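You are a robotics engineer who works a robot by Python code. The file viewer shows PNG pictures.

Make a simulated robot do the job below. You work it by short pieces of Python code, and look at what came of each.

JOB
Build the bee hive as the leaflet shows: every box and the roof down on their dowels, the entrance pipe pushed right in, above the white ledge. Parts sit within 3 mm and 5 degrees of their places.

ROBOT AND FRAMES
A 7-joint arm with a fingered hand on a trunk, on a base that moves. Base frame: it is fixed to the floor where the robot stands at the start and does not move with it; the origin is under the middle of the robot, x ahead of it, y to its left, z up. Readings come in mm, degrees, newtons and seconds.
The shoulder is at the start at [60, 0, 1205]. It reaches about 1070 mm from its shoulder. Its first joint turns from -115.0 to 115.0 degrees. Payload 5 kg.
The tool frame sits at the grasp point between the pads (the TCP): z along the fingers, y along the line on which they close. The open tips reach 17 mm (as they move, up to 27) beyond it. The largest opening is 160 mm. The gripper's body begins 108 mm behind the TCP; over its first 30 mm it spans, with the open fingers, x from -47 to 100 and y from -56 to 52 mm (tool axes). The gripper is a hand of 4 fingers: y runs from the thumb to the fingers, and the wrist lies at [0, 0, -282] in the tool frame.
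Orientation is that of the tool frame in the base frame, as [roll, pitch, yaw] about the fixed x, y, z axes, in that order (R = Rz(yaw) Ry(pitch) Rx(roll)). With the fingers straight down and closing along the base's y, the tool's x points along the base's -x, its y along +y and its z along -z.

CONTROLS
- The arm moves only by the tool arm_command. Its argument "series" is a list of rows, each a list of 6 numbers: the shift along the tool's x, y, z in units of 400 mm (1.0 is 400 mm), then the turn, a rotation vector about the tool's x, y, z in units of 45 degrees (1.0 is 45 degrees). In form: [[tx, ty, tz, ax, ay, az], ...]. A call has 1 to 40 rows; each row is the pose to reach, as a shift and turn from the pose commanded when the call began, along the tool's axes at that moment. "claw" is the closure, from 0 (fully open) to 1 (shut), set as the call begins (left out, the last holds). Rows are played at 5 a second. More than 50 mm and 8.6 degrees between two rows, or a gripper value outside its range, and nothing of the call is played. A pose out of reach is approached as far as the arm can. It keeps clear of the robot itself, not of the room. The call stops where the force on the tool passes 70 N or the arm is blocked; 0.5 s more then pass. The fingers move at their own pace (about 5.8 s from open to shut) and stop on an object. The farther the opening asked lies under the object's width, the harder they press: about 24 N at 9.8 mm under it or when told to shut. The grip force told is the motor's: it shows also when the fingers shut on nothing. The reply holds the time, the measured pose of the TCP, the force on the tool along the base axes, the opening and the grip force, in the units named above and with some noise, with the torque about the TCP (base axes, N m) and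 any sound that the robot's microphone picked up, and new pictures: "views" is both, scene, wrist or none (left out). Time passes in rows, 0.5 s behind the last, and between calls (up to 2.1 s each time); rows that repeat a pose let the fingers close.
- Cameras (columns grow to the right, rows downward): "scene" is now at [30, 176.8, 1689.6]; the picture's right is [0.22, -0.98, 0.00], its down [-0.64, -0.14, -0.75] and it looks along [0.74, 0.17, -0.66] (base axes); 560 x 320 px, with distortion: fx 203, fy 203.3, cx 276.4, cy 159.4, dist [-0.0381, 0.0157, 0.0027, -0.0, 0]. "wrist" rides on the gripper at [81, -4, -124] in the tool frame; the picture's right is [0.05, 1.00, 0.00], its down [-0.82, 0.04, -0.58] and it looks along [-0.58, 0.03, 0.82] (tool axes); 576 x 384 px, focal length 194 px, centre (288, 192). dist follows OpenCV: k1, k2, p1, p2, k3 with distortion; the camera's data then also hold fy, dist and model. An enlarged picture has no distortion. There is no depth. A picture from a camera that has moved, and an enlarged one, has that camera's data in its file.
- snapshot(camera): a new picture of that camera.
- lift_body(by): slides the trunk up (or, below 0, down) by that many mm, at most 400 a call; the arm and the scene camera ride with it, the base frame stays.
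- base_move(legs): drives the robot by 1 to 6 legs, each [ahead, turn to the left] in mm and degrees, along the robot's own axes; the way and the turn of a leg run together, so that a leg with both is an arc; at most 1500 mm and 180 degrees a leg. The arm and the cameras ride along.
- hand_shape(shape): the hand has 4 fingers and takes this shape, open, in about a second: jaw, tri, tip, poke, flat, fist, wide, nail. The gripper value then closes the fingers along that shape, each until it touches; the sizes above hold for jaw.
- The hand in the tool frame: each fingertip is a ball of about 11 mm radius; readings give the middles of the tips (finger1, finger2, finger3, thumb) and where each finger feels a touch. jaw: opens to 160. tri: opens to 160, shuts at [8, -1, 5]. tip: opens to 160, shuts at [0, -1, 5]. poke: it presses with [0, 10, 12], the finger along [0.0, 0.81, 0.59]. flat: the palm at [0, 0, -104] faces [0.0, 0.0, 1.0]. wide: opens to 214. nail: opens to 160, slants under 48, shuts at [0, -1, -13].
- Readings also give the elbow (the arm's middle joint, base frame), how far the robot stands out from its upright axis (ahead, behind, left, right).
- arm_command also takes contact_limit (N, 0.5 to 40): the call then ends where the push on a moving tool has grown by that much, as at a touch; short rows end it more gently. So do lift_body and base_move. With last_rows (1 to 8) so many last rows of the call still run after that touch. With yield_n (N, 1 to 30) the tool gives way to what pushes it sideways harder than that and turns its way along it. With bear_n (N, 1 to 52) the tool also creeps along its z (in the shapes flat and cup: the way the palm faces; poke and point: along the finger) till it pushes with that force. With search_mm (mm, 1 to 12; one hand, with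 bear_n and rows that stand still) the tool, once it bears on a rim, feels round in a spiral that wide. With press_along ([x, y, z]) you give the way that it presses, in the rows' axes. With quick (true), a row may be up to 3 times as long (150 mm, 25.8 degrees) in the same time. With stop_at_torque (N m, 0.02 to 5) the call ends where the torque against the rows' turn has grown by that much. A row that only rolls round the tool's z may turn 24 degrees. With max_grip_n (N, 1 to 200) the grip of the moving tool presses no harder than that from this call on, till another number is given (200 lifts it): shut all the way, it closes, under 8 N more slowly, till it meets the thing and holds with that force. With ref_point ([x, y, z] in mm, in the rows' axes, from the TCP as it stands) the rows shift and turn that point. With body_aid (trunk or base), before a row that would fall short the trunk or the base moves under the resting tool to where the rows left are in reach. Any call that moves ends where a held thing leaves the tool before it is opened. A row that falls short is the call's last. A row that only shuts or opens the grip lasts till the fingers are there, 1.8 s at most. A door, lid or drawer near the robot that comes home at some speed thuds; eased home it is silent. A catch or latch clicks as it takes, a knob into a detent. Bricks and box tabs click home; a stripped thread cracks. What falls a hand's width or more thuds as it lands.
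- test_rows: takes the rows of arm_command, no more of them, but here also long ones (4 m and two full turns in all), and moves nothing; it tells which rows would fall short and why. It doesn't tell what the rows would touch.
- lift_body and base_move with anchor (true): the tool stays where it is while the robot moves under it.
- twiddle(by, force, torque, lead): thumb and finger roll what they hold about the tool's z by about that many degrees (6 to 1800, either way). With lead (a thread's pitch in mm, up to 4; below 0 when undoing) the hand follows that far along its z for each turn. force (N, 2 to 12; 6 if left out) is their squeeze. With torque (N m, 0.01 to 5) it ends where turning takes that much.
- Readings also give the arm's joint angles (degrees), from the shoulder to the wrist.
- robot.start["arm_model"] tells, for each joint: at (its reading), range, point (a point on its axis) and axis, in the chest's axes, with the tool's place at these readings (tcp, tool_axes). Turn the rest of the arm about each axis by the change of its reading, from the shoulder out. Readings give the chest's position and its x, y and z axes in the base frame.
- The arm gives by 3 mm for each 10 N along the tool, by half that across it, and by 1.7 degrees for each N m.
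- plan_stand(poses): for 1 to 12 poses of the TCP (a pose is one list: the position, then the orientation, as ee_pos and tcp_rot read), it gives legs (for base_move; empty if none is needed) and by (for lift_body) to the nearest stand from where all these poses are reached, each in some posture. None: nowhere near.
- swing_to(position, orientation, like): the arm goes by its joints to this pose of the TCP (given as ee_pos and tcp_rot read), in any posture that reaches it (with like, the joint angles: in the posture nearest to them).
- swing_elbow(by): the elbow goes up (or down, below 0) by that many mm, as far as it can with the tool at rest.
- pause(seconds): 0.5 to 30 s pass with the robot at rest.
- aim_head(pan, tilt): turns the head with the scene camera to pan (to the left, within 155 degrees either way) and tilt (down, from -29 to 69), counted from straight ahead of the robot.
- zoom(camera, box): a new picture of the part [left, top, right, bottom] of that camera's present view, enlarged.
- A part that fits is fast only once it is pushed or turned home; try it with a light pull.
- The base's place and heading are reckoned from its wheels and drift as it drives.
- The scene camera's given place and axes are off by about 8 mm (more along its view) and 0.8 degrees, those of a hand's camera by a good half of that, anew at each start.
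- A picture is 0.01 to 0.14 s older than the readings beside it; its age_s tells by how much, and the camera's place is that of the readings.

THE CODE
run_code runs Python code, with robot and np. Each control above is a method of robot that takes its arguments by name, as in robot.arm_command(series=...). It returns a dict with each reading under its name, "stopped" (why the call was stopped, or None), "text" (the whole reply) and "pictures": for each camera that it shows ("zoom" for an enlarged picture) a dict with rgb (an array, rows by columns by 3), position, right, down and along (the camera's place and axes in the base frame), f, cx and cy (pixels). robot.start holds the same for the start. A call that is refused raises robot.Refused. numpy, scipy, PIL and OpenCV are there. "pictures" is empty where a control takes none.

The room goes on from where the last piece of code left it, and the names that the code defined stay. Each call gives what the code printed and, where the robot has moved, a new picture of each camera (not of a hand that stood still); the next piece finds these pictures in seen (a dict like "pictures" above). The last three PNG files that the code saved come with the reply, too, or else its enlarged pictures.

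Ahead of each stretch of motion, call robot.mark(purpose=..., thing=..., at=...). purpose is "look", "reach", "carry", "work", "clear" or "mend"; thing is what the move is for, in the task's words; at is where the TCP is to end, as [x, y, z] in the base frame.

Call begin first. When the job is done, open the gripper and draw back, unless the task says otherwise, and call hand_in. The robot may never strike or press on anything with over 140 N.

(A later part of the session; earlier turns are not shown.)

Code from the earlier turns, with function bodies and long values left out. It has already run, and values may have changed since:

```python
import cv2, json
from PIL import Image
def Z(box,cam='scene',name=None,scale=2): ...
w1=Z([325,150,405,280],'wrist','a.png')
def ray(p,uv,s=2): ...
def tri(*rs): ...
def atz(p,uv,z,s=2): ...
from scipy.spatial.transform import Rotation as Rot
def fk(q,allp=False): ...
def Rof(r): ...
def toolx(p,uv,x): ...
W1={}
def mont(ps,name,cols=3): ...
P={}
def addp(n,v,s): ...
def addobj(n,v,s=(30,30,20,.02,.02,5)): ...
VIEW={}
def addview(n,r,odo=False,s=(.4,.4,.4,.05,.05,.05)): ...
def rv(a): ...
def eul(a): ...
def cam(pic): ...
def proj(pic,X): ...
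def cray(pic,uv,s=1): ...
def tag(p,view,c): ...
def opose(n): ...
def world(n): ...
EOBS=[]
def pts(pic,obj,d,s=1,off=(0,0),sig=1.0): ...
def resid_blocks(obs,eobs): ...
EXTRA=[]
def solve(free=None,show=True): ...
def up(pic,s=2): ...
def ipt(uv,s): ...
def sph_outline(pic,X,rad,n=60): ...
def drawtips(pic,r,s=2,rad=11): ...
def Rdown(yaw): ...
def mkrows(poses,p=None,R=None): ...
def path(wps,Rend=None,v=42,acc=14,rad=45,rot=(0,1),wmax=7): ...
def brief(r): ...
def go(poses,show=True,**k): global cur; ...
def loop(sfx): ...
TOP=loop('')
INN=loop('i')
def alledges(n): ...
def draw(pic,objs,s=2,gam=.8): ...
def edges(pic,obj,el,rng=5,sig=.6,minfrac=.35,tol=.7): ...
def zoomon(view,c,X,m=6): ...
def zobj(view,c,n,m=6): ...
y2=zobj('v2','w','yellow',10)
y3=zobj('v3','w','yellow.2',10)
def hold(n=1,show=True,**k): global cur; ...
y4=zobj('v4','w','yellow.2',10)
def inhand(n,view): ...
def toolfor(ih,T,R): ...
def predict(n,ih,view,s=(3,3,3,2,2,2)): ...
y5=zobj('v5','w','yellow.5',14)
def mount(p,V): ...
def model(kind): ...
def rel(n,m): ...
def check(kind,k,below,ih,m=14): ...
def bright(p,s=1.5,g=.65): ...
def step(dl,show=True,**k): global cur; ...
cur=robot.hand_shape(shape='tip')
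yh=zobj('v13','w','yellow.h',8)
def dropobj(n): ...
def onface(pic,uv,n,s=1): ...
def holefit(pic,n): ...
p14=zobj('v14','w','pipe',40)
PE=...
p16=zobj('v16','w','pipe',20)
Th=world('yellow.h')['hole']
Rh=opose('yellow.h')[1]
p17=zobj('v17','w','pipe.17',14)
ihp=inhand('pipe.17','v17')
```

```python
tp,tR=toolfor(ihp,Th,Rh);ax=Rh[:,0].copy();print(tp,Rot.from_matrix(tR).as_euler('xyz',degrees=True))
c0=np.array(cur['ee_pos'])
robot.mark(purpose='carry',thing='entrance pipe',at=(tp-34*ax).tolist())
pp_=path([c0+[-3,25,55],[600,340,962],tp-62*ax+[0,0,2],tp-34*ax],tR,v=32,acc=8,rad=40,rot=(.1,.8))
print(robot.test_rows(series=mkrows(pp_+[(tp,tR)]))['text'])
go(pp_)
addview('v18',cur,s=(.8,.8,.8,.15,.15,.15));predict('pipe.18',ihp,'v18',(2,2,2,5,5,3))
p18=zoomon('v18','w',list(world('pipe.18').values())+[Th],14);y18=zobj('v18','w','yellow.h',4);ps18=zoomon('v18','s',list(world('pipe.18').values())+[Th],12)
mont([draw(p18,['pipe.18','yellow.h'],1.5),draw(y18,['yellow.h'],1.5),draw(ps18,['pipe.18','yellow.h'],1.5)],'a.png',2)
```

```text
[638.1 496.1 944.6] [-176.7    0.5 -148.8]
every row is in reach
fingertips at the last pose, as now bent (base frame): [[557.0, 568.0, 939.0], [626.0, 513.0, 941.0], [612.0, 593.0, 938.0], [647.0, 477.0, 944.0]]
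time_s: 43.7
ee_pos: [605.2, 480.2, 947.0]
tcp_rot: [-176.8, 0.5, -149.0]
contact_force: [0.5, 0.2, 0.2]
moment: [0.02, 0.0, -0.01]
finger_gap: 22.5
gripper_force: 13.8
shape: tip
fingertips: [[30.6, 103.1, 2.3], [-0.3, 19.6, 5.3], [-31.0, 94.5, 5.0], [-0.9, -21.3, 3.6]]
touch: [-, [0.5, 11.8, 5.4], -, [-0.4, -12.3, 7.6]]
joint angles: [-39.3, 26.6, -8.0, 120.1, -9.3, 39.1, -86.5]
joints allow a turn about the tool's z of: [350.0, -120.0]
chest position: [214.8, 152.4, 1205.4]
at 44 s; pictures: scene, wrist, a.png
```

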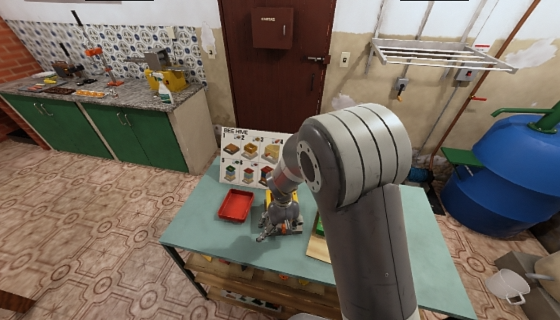

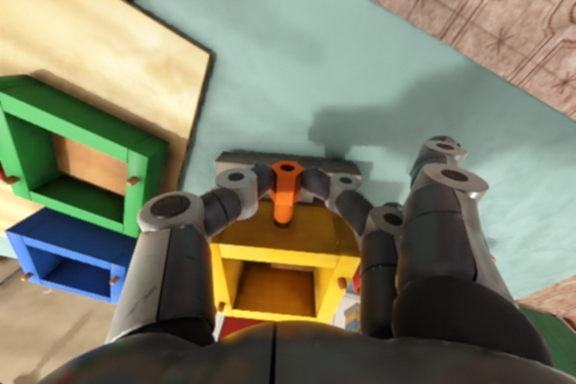

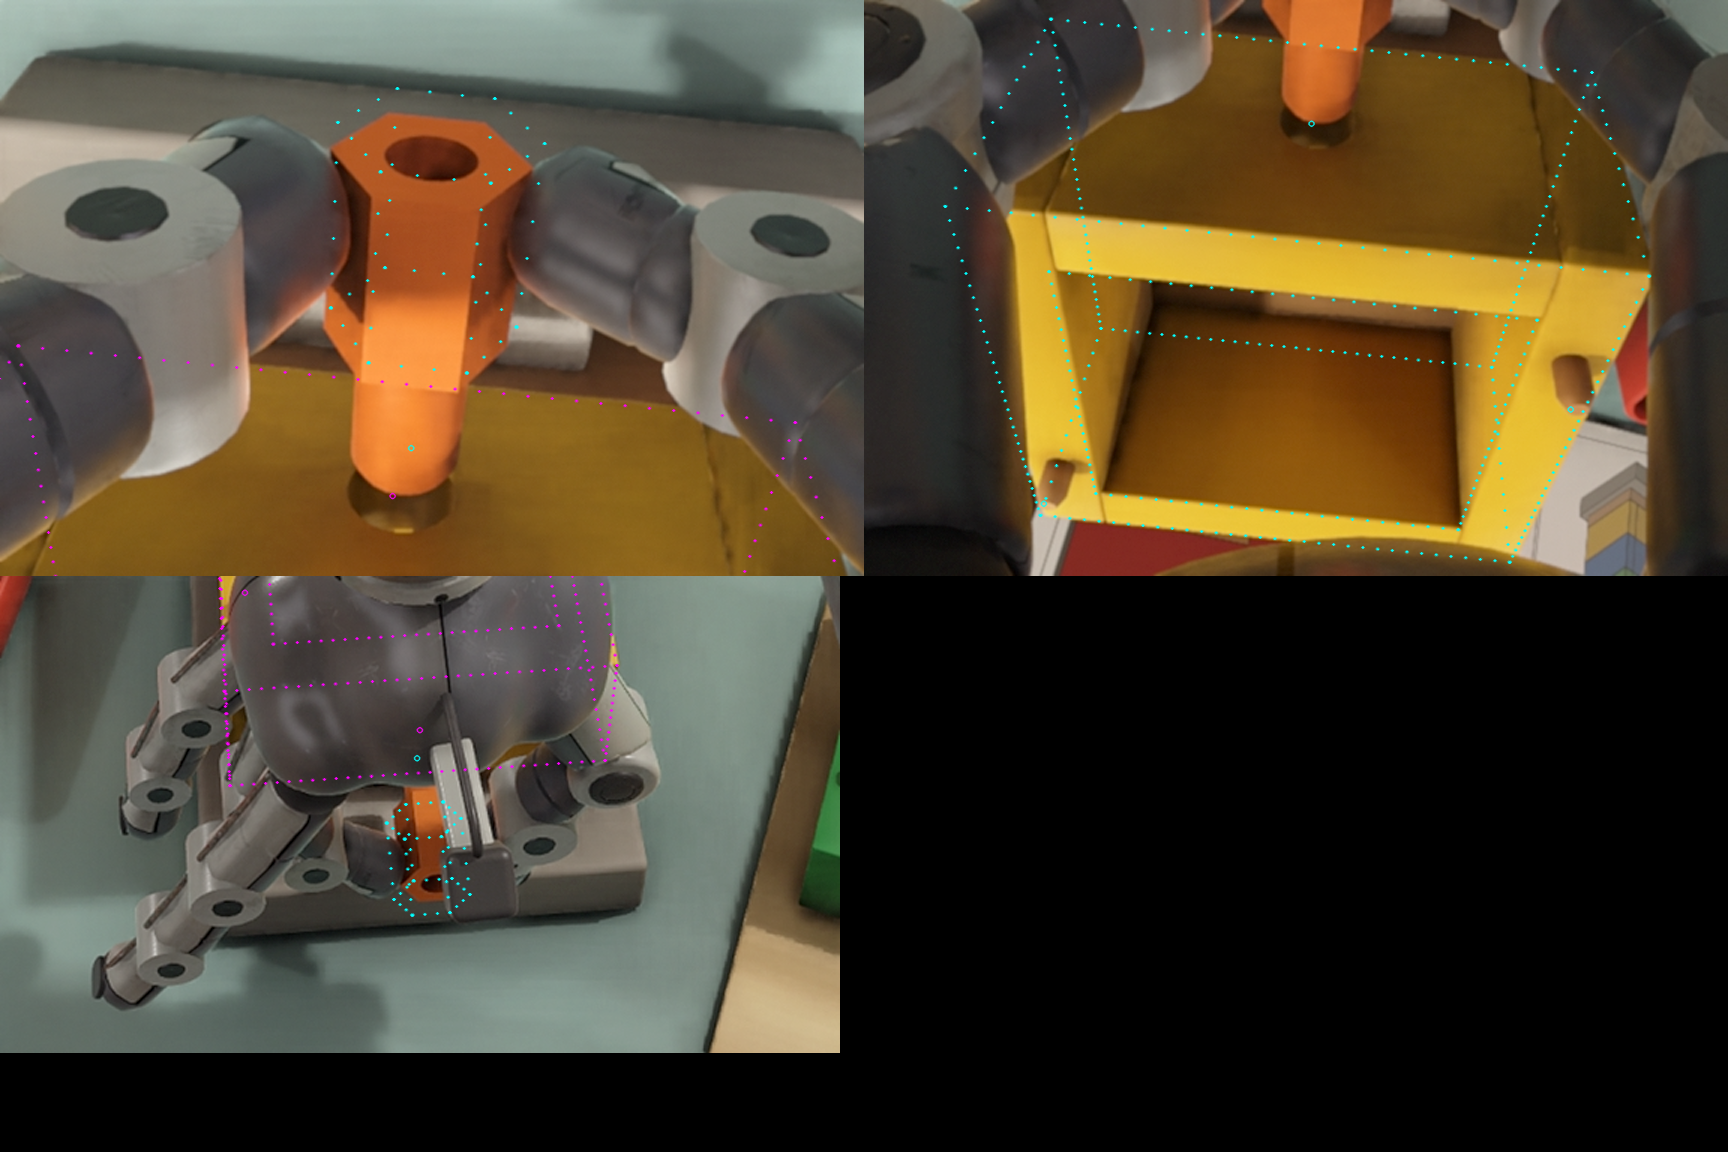

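```python
ms=[mount(p,VIEW[p['view']]) for p in (w1,W1['base'],y2,y3,y4,y5,yh,p14,p16,p17)]
MT=np.mean([m[0] for m in ms],0);MR=Rot.from_matrix([m[1] for m in ms]).mean().as_matrix();print(MT,mount(p18,VIEW['v18'])[0])
def settle():
    p=robot.snapshot(camera='wrist')['pictures']['wrist'];Rt=Rot.from_matrix(np.array([p['right'],p['down'],p['along']]).T@MR.T)
    cur['ee_pos']=(p['position']-Rt.as_matrix()@MT).tolist();cur['tcp_rot']=Rt.as_euler('xyz',degrees=True).tolist();print('settled',np.array(cur['ee_pos']),np.array(cur['tcp_rot']))
settle();addview('v18',cur,s=(.8,.8,.8,.15,.15,.15));predict('pipe.18',ihp,'v18',(2,2,2,5,5,3))
pts(p18,'pipe.18',dict(f3=(331,151),f2=(372,197),f1=(479,209),f0=(532,170),f4=(388,113),f5=(486,122),s2=(361,382),s1=(457,393),mouth=(431,158)),1.5,sig=1)
solve(['o_pipe.18'],show=False)
p18b=zoomon('v18','w',list(world('pipe.18').values()),4);h18=zoomon('v18','w',[Th],16)
for rng in(6,3):
    print(edges(y18,'yellow.h',[('FL','FR'),('BR','BL'),('BL','FL'),('FLb','FRb')]+INN,rng=rng));solve(['o_pipe.18','vw_v18'],show=False)
print(len(edges(p18b,'pipe.18',PE,rng=4,sig=1)))
solve(['o_pipe.18','vw_v18'],show=['o_pipe.18','vw_v18'])
def relp(n):
    Th=world('yellow.h')['hole'];Rh=opose('yellow.h')[1];T,R=opose(n);w=world(n)
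    print('shoulder',np.round(Rh.T@(T-Th),2).tolist(),'tip',np.round(Rh.T@(w['tip']-Th),2).tolist(),'rpy',Rot.from_matrix(Rh.T@R).as_euler('xyz',degrees=True))
relp('pipe.18');print(inhand('pipe.18','v18')[0])
def circ(im,pic,T,R,x,r,s,col):
    for a in np.linspace(0,2*np.pi,40): cv2.circle(im,ipt(proj(pic,T+R@[x,r*np.cos(a),r*np.sin(a)])[0],s),16,col,-1,cv2.LINE_AA,4)
    return im
im=draw(h18,['pipe.18','yellow.h'],1.5);circ(im,h18,Th,Rh,0,8.35,1.5,(255,0,255));circ(im,h18,*opose('pipe.18'),21,8,1.5,(0,255,255))
ps18b=zobj('v18','s','pipe.18',2)
mont([draw(p18b,['pipe.18'],1.5),im,draw(y18,['yellow.h'],1.5),draw(ps18b,['pipe.18'],1.5)],'a.png',2)
```

```text
[  81.7   -4.3 -124. ] [  81.    -4.1 -122.3]
settled [606.1 480.8 945.6] [-176.8    0.7 -149. ]
[('FL', 'FR'), ('BR', 'BL'), ('BL', 'FL'), ('FLb', 'FRb'), ('FLi', 'FRi'), ('FRi', 'BRi'), ('BRi', 'BLi'), ('BLi', 'FLi')]
[('FL', 'FR'), ('BR', 'BL'), ('BL', 'FL'), ('FLb', 'FRb'), ('FLi', 'FRi'), ('FRi', 'BRi'), ('BRi', 'BLi'), ('BLi', 'FLi')]
8
cost 31.8 n 57
o_pipe.18 [623.61, 489.08, 938.55, 0.05, 0.24, 29.3] +- [0.28, 0.24, 0.47, 0.32, 0.33, 0.2]
vw_v18 [-1.28, -1.04, -0.05, -0.01, 0.08, 0.04] +- [0.22, 0.39, 0.29, 0.09, 0.07, 0.08]
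shoulder [-31.55, 0.43, 1.93] tip [-7.55, 0.33, 1.83] rpy [ 0.1  0.2 -0.2]
[-19.2  -1.5   7.4]
at 44 s; pictures: a.png
```

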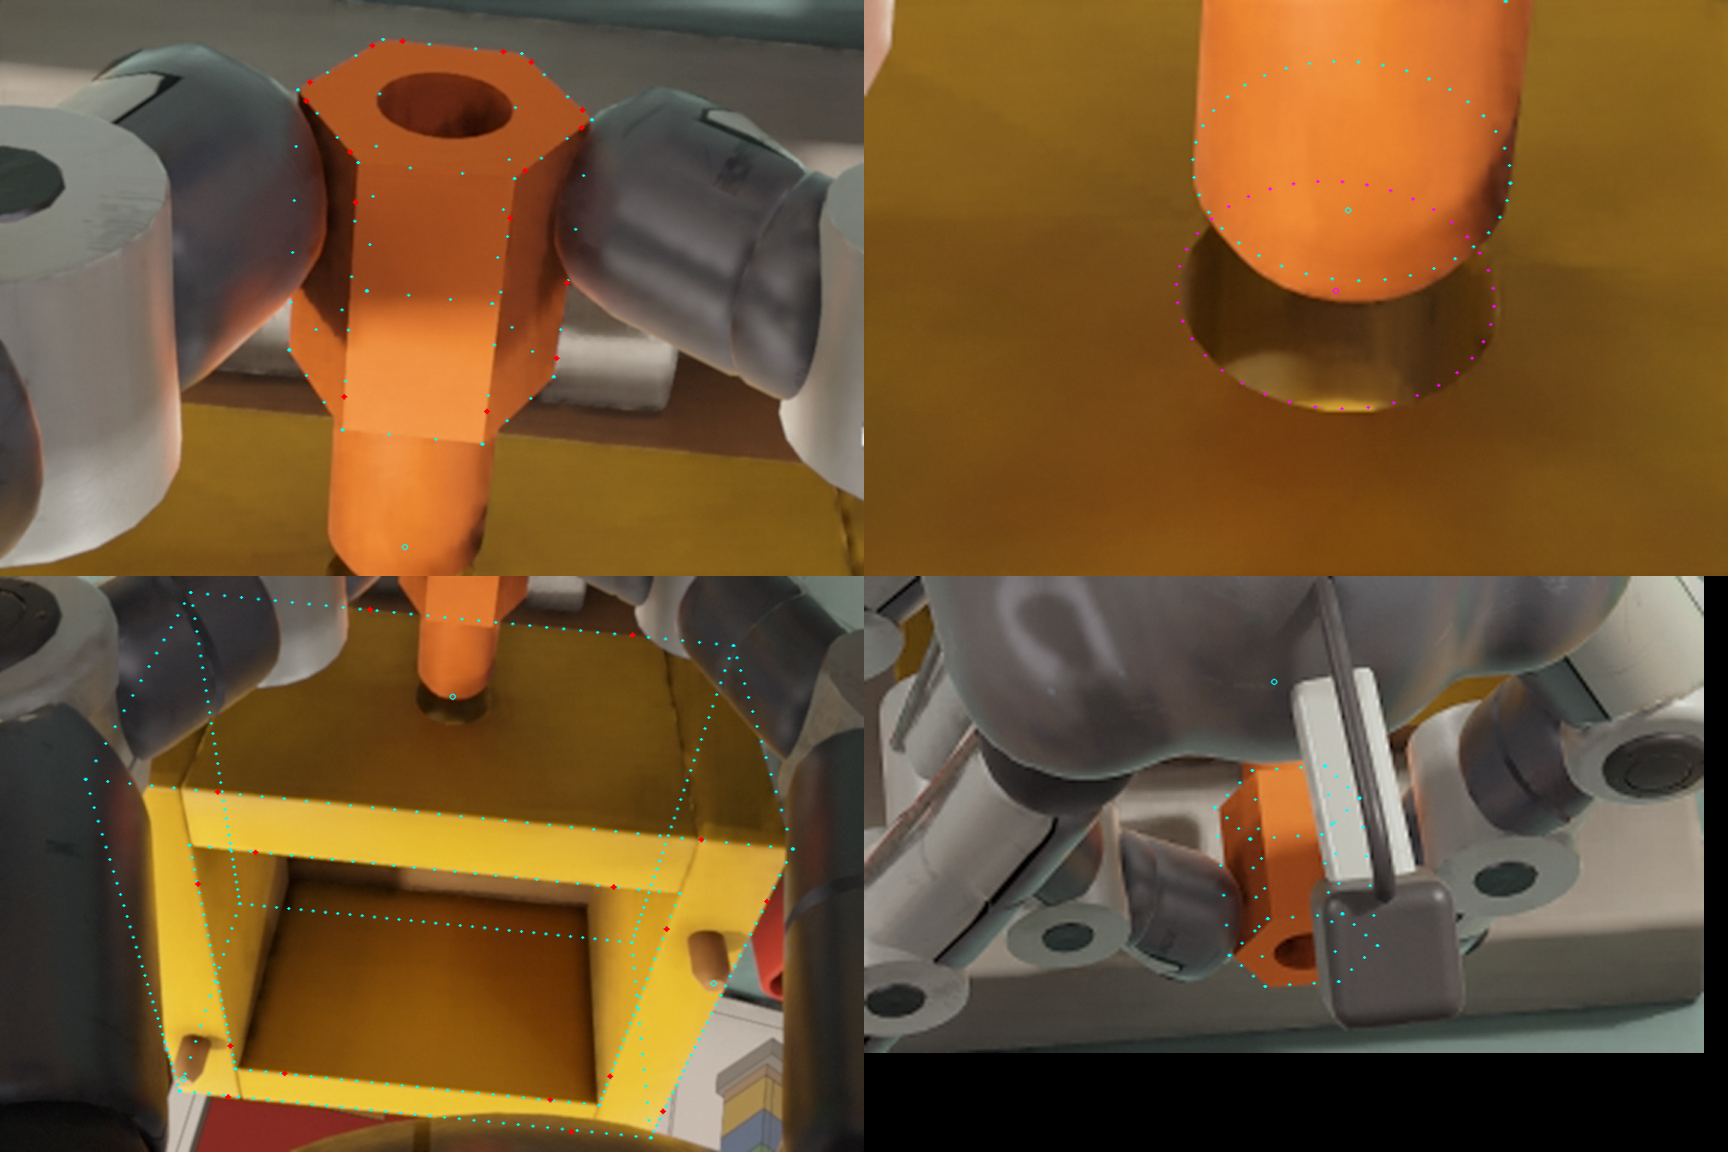

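```python
robot.mark(purpose='work',thing='entrance pipe',at=(np.array(cur['ee_pos'])+Rh@[31.5,-.2,-1.8]).tolist())
step([Rh@[d,-.2,-1.8] for d in (3,6,9,13,17,21,25,28,31)],contact_limit=4)
def pipecheck(k,prev,vprev):
    v='v%d'%k;n='pipe.%d'%k;settle();addview(v,cur,s=(1,1,1,.2,.2,.2));P['vw_'+v]=P['vw_'+vprev].copy();predict(n,inhand(prev,vprev),v,(3,3,3,5,5,3))
    yy=zobj(v,'w','yellow.h',4);pb=zoomon(v,'w',list(world(n).values())[:12],8)
    for rng in(8,3):
        edges(yy,'yellow.h',[('FL','FR'),('BL','FL'),('FLb','FRb')]+INN,rng=rng);solve(['vw_'+v],show=False)
    for rng in(12,4):
        ne=len(edges(pb,n,PE+[('s0','s1'),('s2','s3')],rng=rng,sig=1));solve(['o_'+n],show=False)
    print(ne,P['vw_'+v]);relp(n);ss=zobj(v,'s','yellow.h',8);edges(ss,'base',[('FL','FLb')],rng=3)
    mont([draw(pb,[n,'yellow.h'],1.5),draw(yy,['yellow.h'],1.5),draw(ss,[n,'yellow.h','base'],1.5),bright(pb)],'a.png',2);return n,v
n,v=pipecheck(19,'pipe.18','v18')
```

```text
time_s: 45.9
ee_pos: [633.0, 494.9, 944.7]
tcp_rot: [-176.8, 0.6, -148.4]
contact_force: [0.3, -0.4, -0.3]
moment: [0.0, 0.02, 0.01]
finger_gap: 22.1
gripper_force: 13.9
shape: tip
fingertips: [[30.6, 103.1, 2.3], [-0.3, 19.6, 5.3], [-31.0, 94.5, 5.0], [-0.9, -21.3, 3.6]]
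touch: [-, [0.2, 13.6, 7.9], -, [-0.3, -12.8, 8.3]]
joint angles: [-38.9, 29.8, -9.0, 114.7, -8.7, 41.8, -89.9]
joints allow a turn about the tool's z of: [350.0, -120.0]
chest position: [216.2, 152.9, 1204.9]
settled [633.5 494.6 945.5] [-176.8    0.5 -148.5]
6 [-0.6 -0.2  1.5 -0.  -0.1 -0.1]
shoulder [-2.2, -0.34, 2.98] tip [21.79, -0.74, 3.69] rpy [-2.3 -1.7 -1. ]
at 46 s; pictures: scene, wrist, a.png
```

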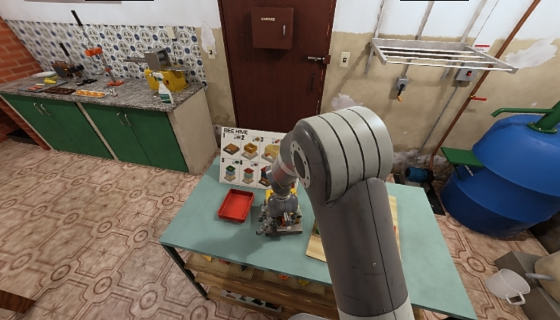

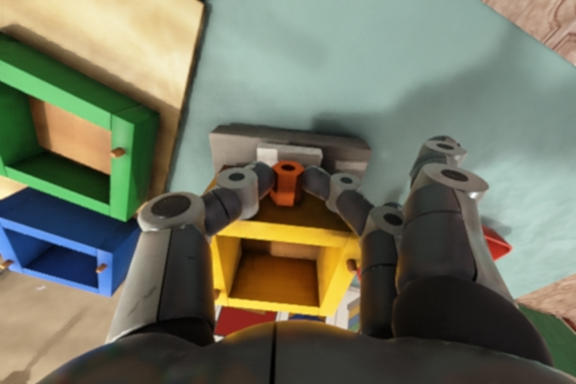

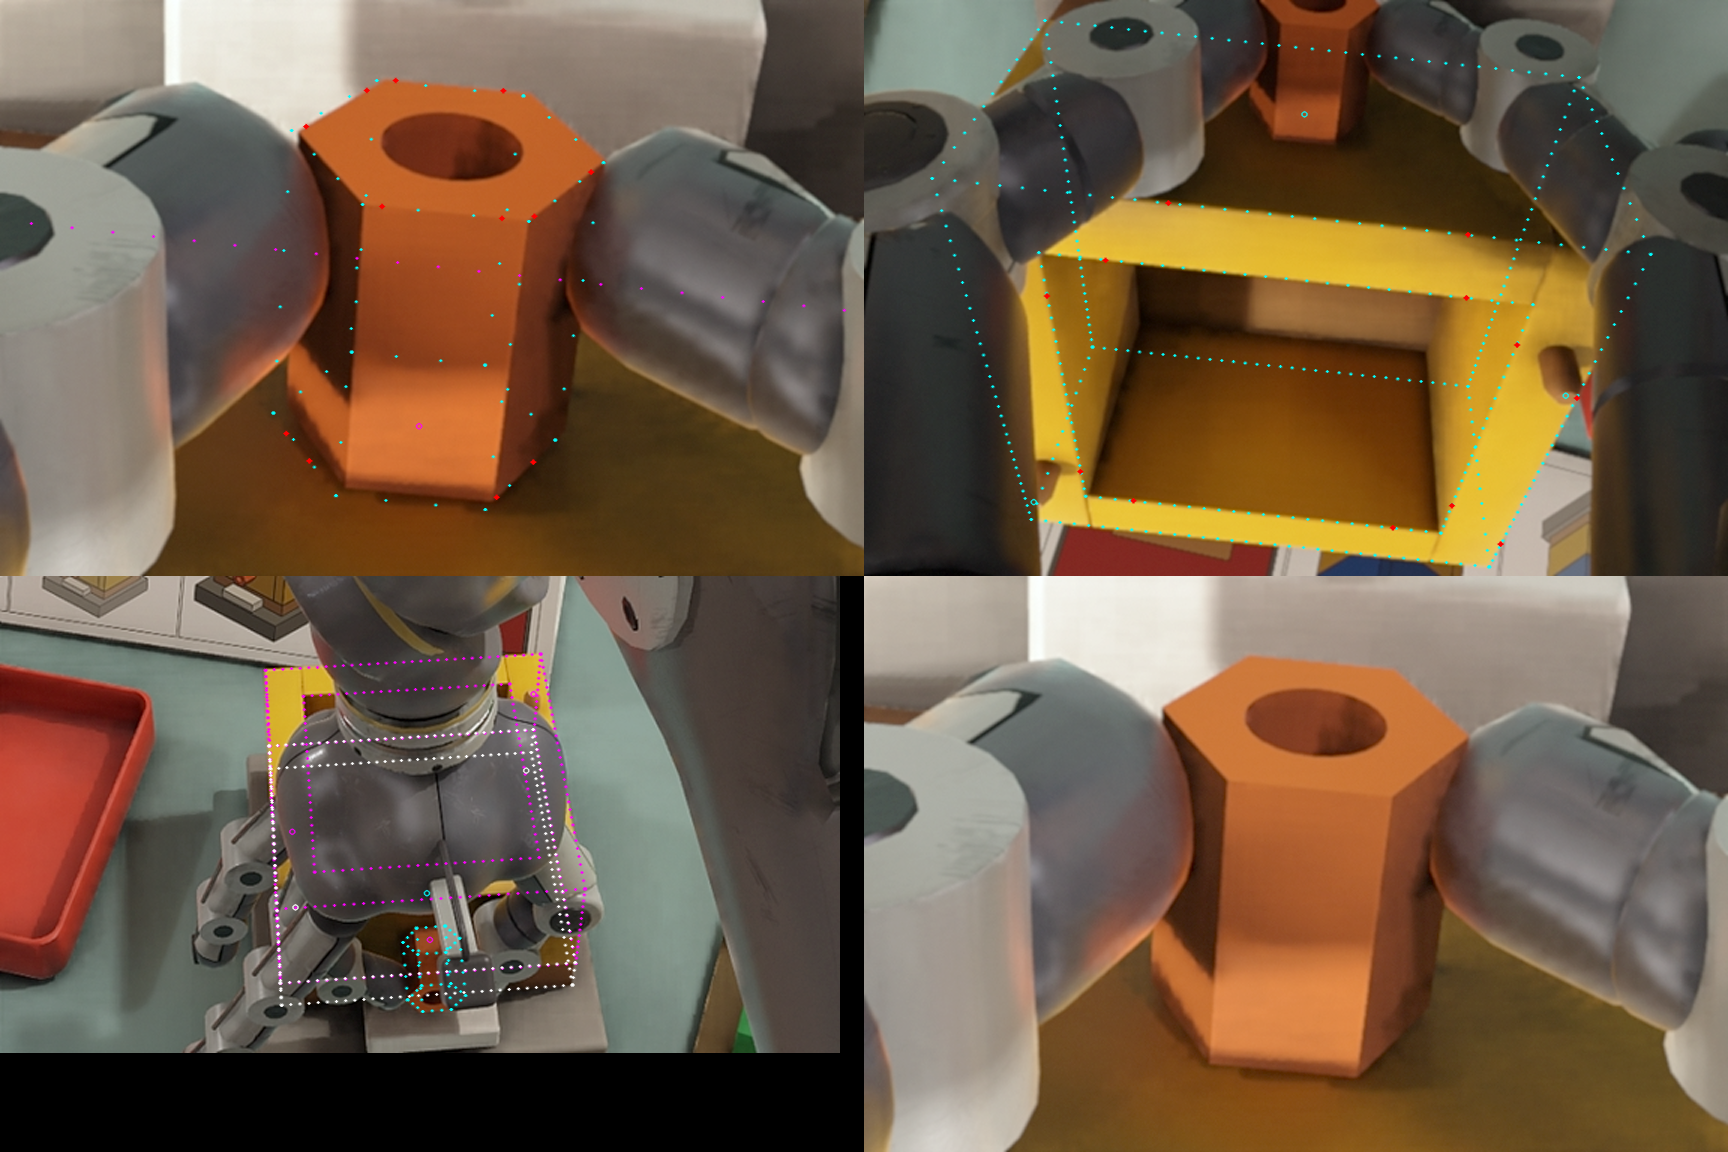

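```python
dropobj('pipe.19');EOBS[:]=[o for o in EOBS if not(o[0]['view']=='v19' and o[1]=='base')]
step([Rh@[d,0,0] for d in (1.5,3,4.5,6)],contact_limit=8)
settle();addview('v20',cur,s=(1.5,1.5,1.5,.3,.3,.3))
addobj('pipe.h',np.r_[Th,0,0,P['o_yellow.h'][5]],(3,3,3,6,3,3))
yy=zobj('v20','w','yellow.h',4);pb=zoomon('v20','w',list(world('pipe.h').values())[:12],8)
for rng in(8,3):
    edges(yy,'yellow.h',[('FL','FR'),('BL','FL')]+INN,rng=rng);solve(['vw_v20'],show=['vw_v20'])
ss=zobj('v20','s','yellow.h',8)
mont([draw(pb,['pipe.h','yellow.h'],1.5),draw(yy,['yellow.h'],1.5),draw(ss,['pipe.h','yellow.h','base'],1.5),bright(pb)],'a.png',2)
```

```text
time_s: 47.5
ee_pos: [635.9, 494.9, 944.2]
tcp_rot: [-176.8, 0.2, -148.6]
contact_force: [-2.4, -2.7, 1.0]
moment: [-0.05, 0.02, -0.04]
finger_gap: 22.0
gripper_force: 14.4
shape: tip
fingertips: [[30.6, 103.1, 2.3], [0.4, 19.6, 5.7], [-31.0, 94.5, 5.0], [-0.9, -21.3, 3.6]]
touch: [-, [0.3, 13.0, 6.9], -, [0.0, -13.1, 7.2]]
joint angles: [-38.7, 30.2, -8.8, 114.0, -8.9, 42.5, -90.2]
joints allow a turn about the tool's z of: [350.0, -120.0]
chest position: [216.0, 152.8, 1204.9]
stopped in row 4: the force on the tool changed by as much as was asked; the commanded pose now lies on the row's line, as far along as the tool got
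settled [634.4 495.5 945.4] [-176.7    0.1 -148.5]
cost 7.7 n 19
vw_v20 [-0.25, -0.36, 1.37, -0.05, -0.17, 0.1] +- [0.23, 0.56, 0.42, 0.15, 0.12, 0.12]
cost 8.1 n 19
vw_v20 [-0.23, -0.41, 1.41, -0.04, -0.18, 0.08] +- [0.23, 0.55, 0.42, 0.15, 0.12, 0.12]
at 47 s; pictures: scene, wrist, a.png
```

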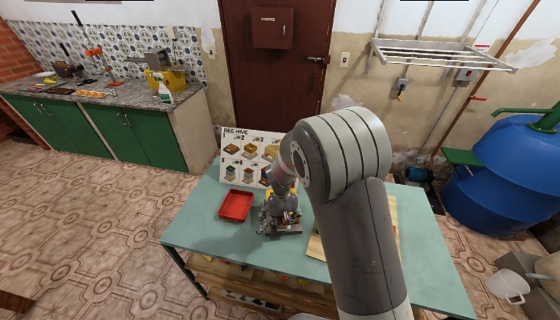

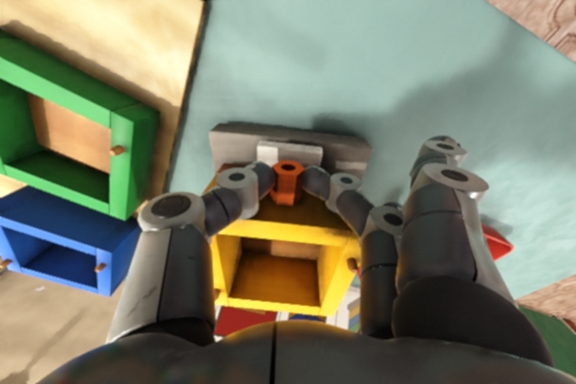

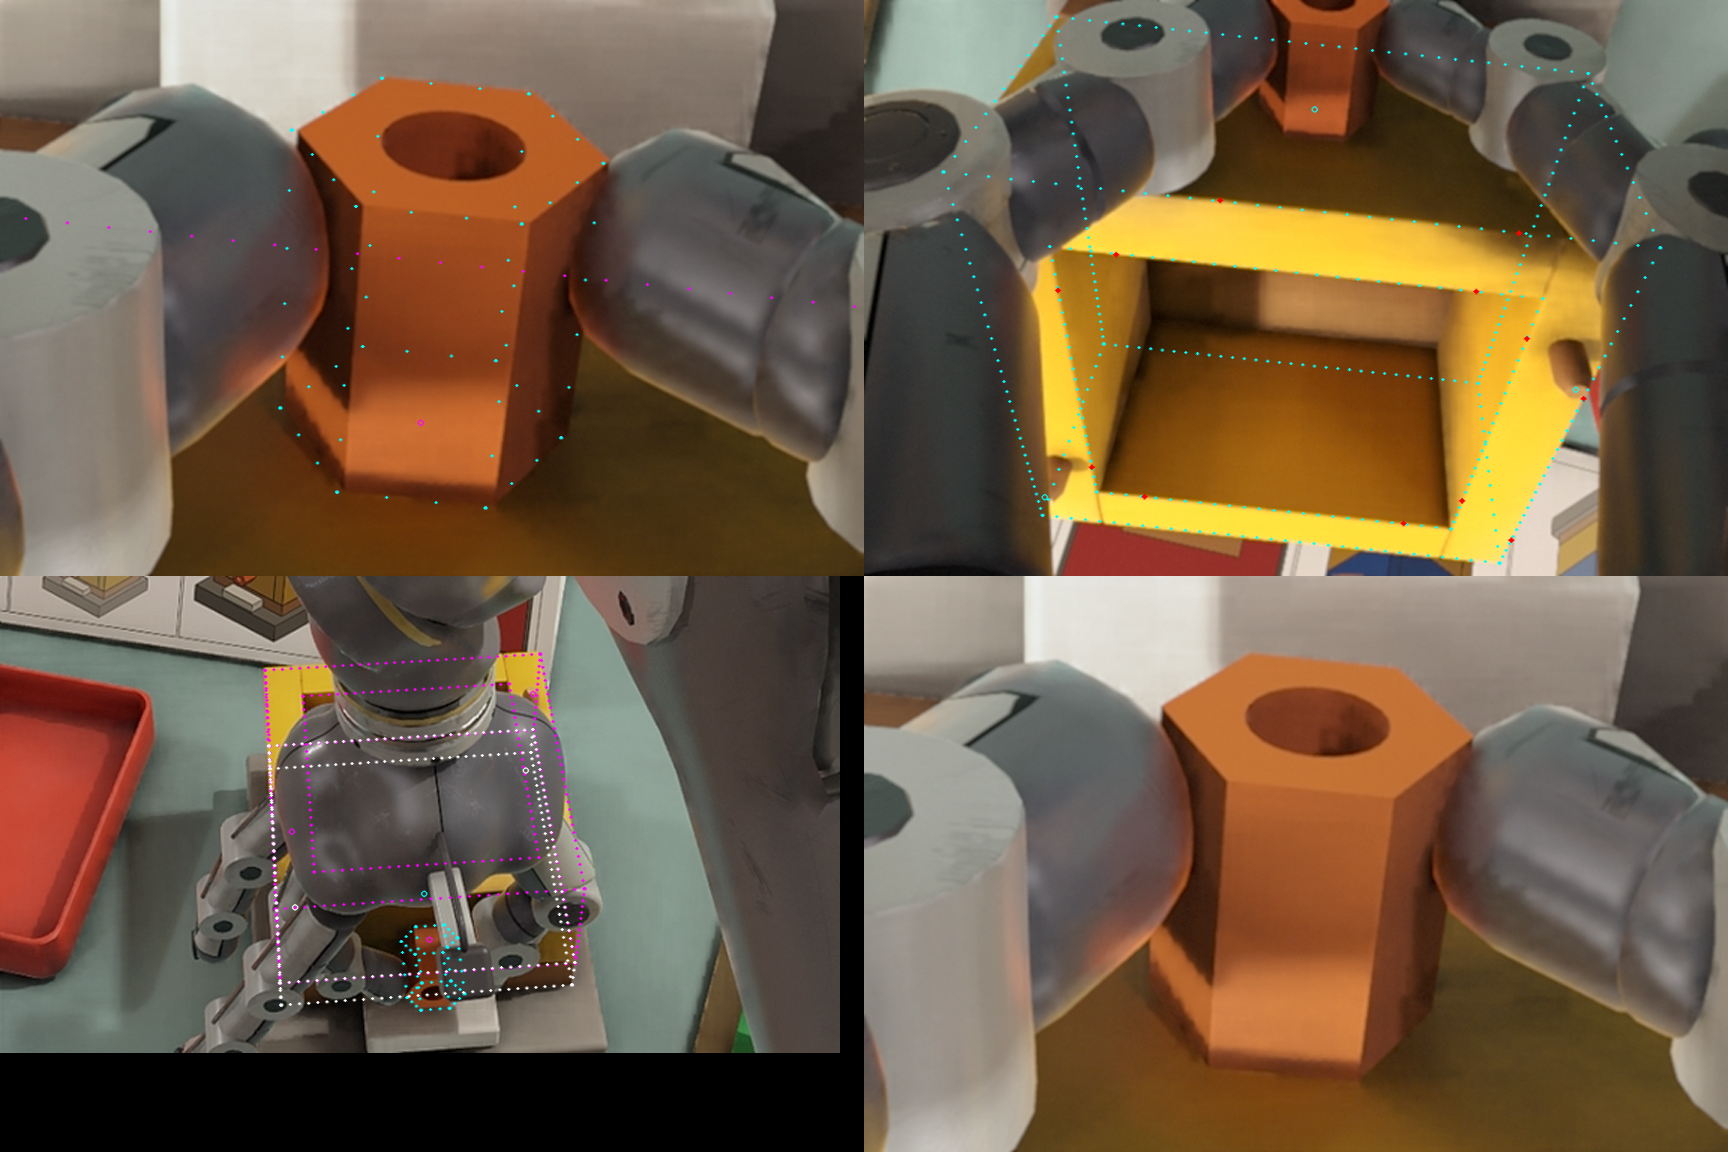

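```python
step([Rh@[d,0,0] for d in (-2.5,-4.5,-4.5,-4.5)])
settle();addview('v21',cur,s=(1.5,1.5,1.5,.3,.3,.3))
yy=zobj('v21','w','yellow.h',4);pb2=zoomon('v21','w',list(world('pipe.h').values())[:12],8)
for rng in(8,3):
    edges(yy,'yellow.h',[('FL','FR'),('BL','FL')]+INN,rng=rng);solve(['vw_v21'],show=False)
mont([draw(pb,['pipe.h'],1.5),draw(pb2,['pipe.h'],1.5)],'a.png',2)
```

```text
time_s: 48.4
ee_pos: [633.4, 494.7, 944.3]
tcp_rot: [-176.8, 0.7, -148.7]
contact_force: [0.4, 0.4, 0.2]
mean force: [-0.18, -0.41, -0.42]
moment: [0.0, 0.0, -0.01]
finger_gap: 22.0
gripper_force: 14.2
shape: tip
fingertips: [[30.6, 103.1, 2.3], [0.4, 19.6, 5.7], [-31.0, 94.5, 5.0], [-0.9, -21.3, 3.6]]
touch: [-, [0.1, 13.1, 7.2], -, [0.1, -12.8, 7.9]]
joint angles: [-39.1, 29.6, -9.0, 115.1, -8.8, 41.4, -89.3]
joints allow a turn about the tool's z of: [350.0, -120.0]
chest position: [216.3, 153.0, 1204.9]
settled [631.8 494.9 943.9] [-176.8    0.7 -148.5]
at 48 s; pictures: scene, wrist, a.png
```

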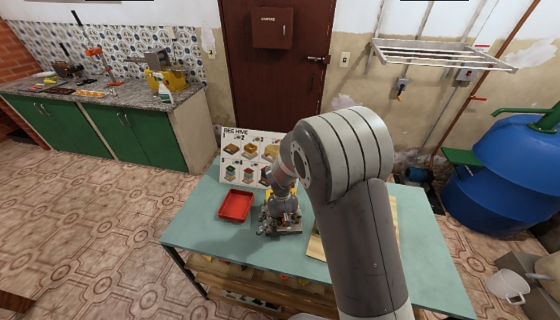

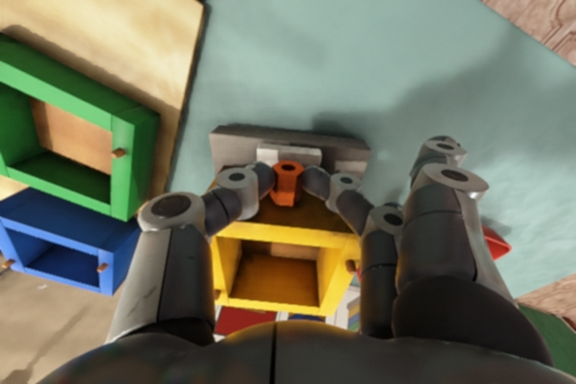

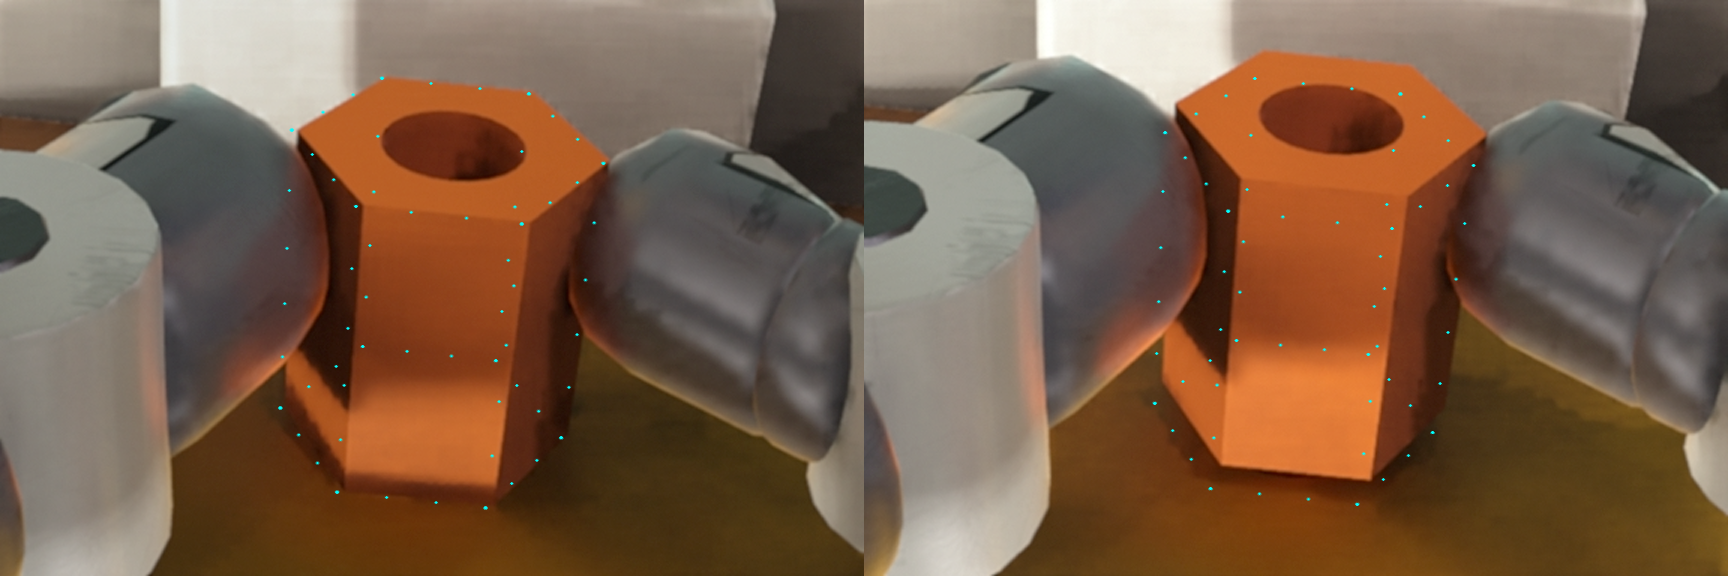

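```python
step([Rh@[d,0,0] for d in (3,5.2,6.0,6.0,6.0)])
settle();addview('v22',cur,s=(1.5,1.5,1.5,.3,.3,.3))
yy=zobj('v22','w','yellow.h',4);pb2=zoomon('v22','w',list(world('pipe.h').values())[:12],8)
for rng in(8,3):
    edges(yy,'yellow.h',[('FL','FR'),('BL','FL')]+INN,rng=rng);solve(['vw_v22'],show=False)
mont([draw(pb2,['pipe.h'],1.5),draw(zobj('v22','s','yellow.h',8),['yellow.h','base'],1.5)],'a.png',2)
```

```text
time_s: 49.5
ee_pos: [635.1, 495.8, 944.7]
tcp_rot: [-176.8, 0.5, -148.6]
contact_force: [-2.8, -2.4, 0.5]
mean force: [-3.65, -2.46, 0.98]
moment: [-0.07, 0.01, 0.03]
finger_gap: 22.0
gripper_force: 13.9
shape: tip
fingertips: [[30.6, 103.1, 2.3], [0.7, 19.9, 5.4], [-31.0, 94.5, 5.0], [-0.9, -21.3, 3.6]]
touch: [-, [0.4, 12.8, 6.4], -, [0.2, -13.0, 7.9]]
joint angles: [-38.8, 30.1, -8.9, 114.2, -9.0, 42.1, -89.7]
joints allow a turn about the tool's z of: [350.0, -120.0]
chest position: [215.7, 152.6, 1204.9]
settled [634.3 496.2 944.5] [-176.7    0.5 -148.4]
at 50 s; pictures: scene, wrist, a.png
```

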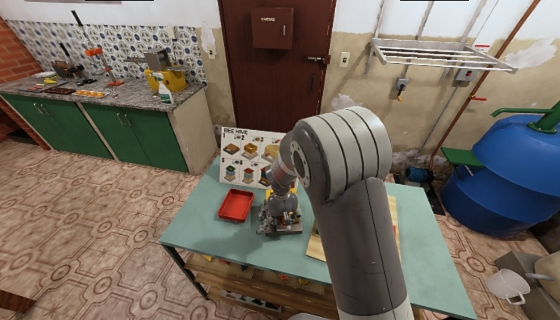

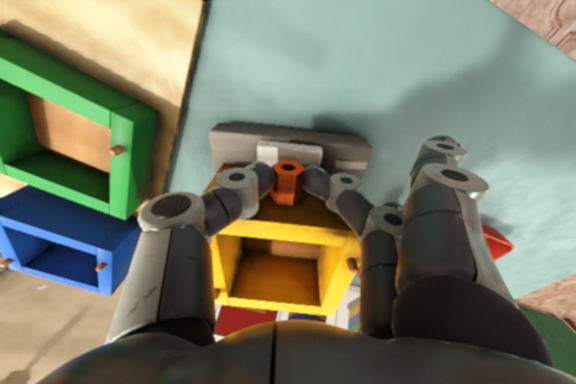

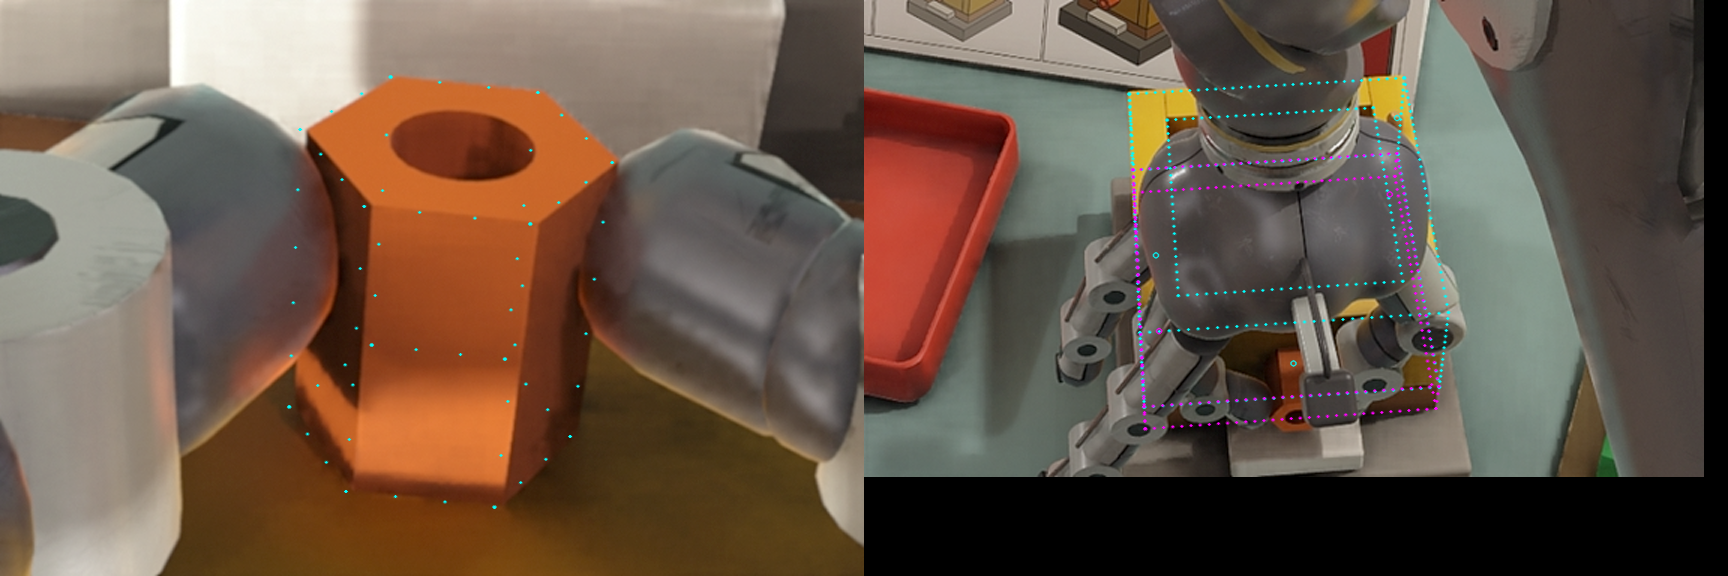

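```python
robot.mark(purpose='clear',thing='entrance pipe',at=(np.array(cur['ee_pos'])+[-10,-6,75]).tolist())
step([Rh@[d,0,0] for d in (-.6,-1.4,-1.8,-2)],claw=0.0,max_grip_n=200)
settle();addview('v23',cur,s=(1.5,1.5,1.5,.3,.3,.3))
yy=zobj('v23','w','yellow.h',4);pb2=zoomon('v23','w',list(world('pipe.h').values())[:12],14)
for rng in(8,3):
    edges(yy,'yellow.h',[('FL','FR'),('BL','FL')]+INN,rng=rng);solve(['vw_v23'],show=False)
Image.fromarray(draw(pb2,['pipe.h'],1.5)).save('a.png')
```

```text
time_s: 52.5
ee_pos: [634.8, 496.0, 944.5]
tcp_rot: [-176.8, 0.5, -148.6]
contact_force: [0.3, 0.0, -0.2]
moment: [0.02, 0.01, -0.01]
finger_gap: 158.9
gripper_force: 0.1
shape: tip
fingertips: [[30.1, 125.0, -14.8], [0.2, 89.8, 5.4], [-29.8, 125.6, -14.7], [-0.3, -93.3, 4.5]]
joint angles: [-38.8, 30.0, -8.8, 114.3, -9.0, 42.1, -89.6]
joints allow a turn about the tool's z of: [350.0, -120.0]
chest position: [216.1, 152.9, 1204.9]
settled [634.  496.4 944.3] [-176.7    0.5 -148.4]
at 53 s; pictures: scene, wrist, a.png
```

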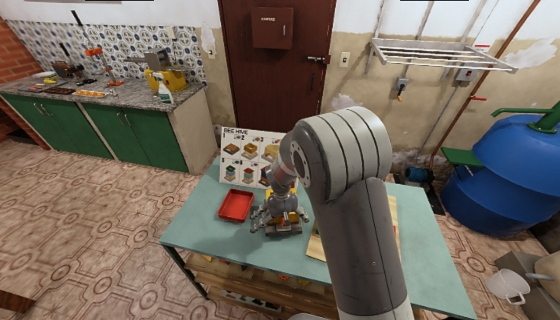

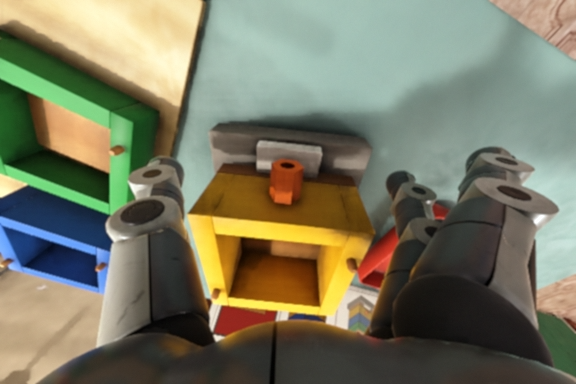

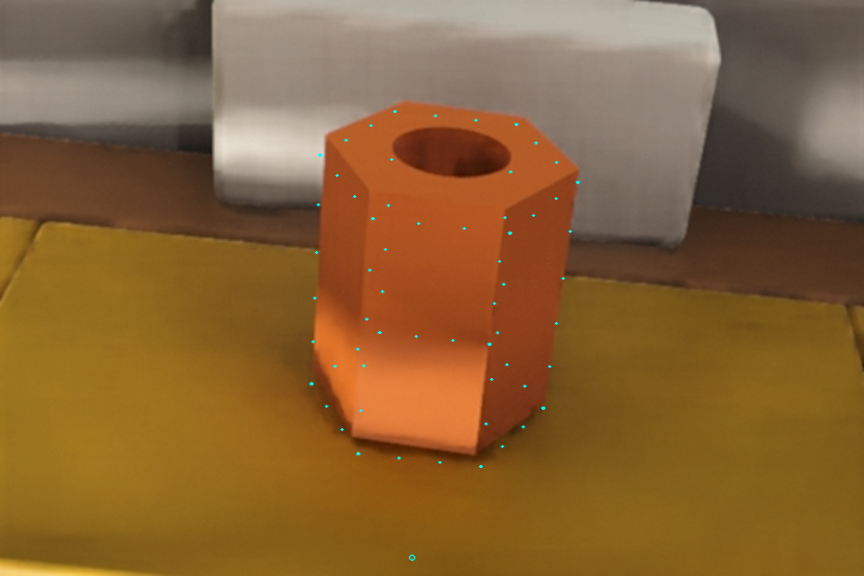

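```python
addobj('pipe.23',P['o_pipe.h'],(3,3,3,10,10,5))
pts(pb2,'pipe.23',dict(f3=(327,135),f2=(369,190),f1=(505,209),f0=(579,171),f4=(403,101),f5=(526,117),s2=(352,438),s1=(476,455),mouth=(452,151)),1.5,sig=1.5)
solve(['o_pipe.23'],show=False)
pb3=zoomon('v23','w',list(world('pipe.23').values())[:12],5);ps3=zobj('v23','s','pipe.23',3)
print(edges(yy,'yellow.h',TOP+INN+[('FLb','FRb'),('FL','FLb'),('FR','FRb')],rng=3))
print(len(edges(pb3,'pipe.23',PE,rng=3,sig=1)));solve(['o_pipe.23','vw_v23'],show=['o_pipe.23','vw_v23']);relp('pipe.23')
mont([draw(pb3,['pipe.23'],1.5),draw(ps3,['pipe.23'],1.5),draw(yy,['yellow.h'],1.5),bright(pb3)],'a.png',2)
```

```text
[('FL', 'FR'), ('FR', 'BR'), ('BR', 'BL'), ('BL', 'FL'), ('FLi', 'FRi'), ('FRi', 'BRi'), ('BRi', 'BLi'), ('BLi', 'FLi'), ('FLb', 'FRb'), ('FL', 'FLb'), ('FR', 'FRb')]
9
cost 21.4 n 65
o_pipe.23 [649.95, 503.47, 937.1, 3.92, -3.47, 29.37] +- [0.22, 0.16, 0.43, 0.3, 0.31, 0.18]
vw_v23 [-0.13, -1.07, 0.04, -0.09, 0.02, 0.18] +- [0.17, 0.43, 0.23, 0.11, 0.07, 0.09]
shoulder [-1.54, -0.03, 0.49] tip [22.42, -0.1, 1.94] rpy [ 3.9 -3.5 -0.2]
at 53 s; pictures: a.png
```

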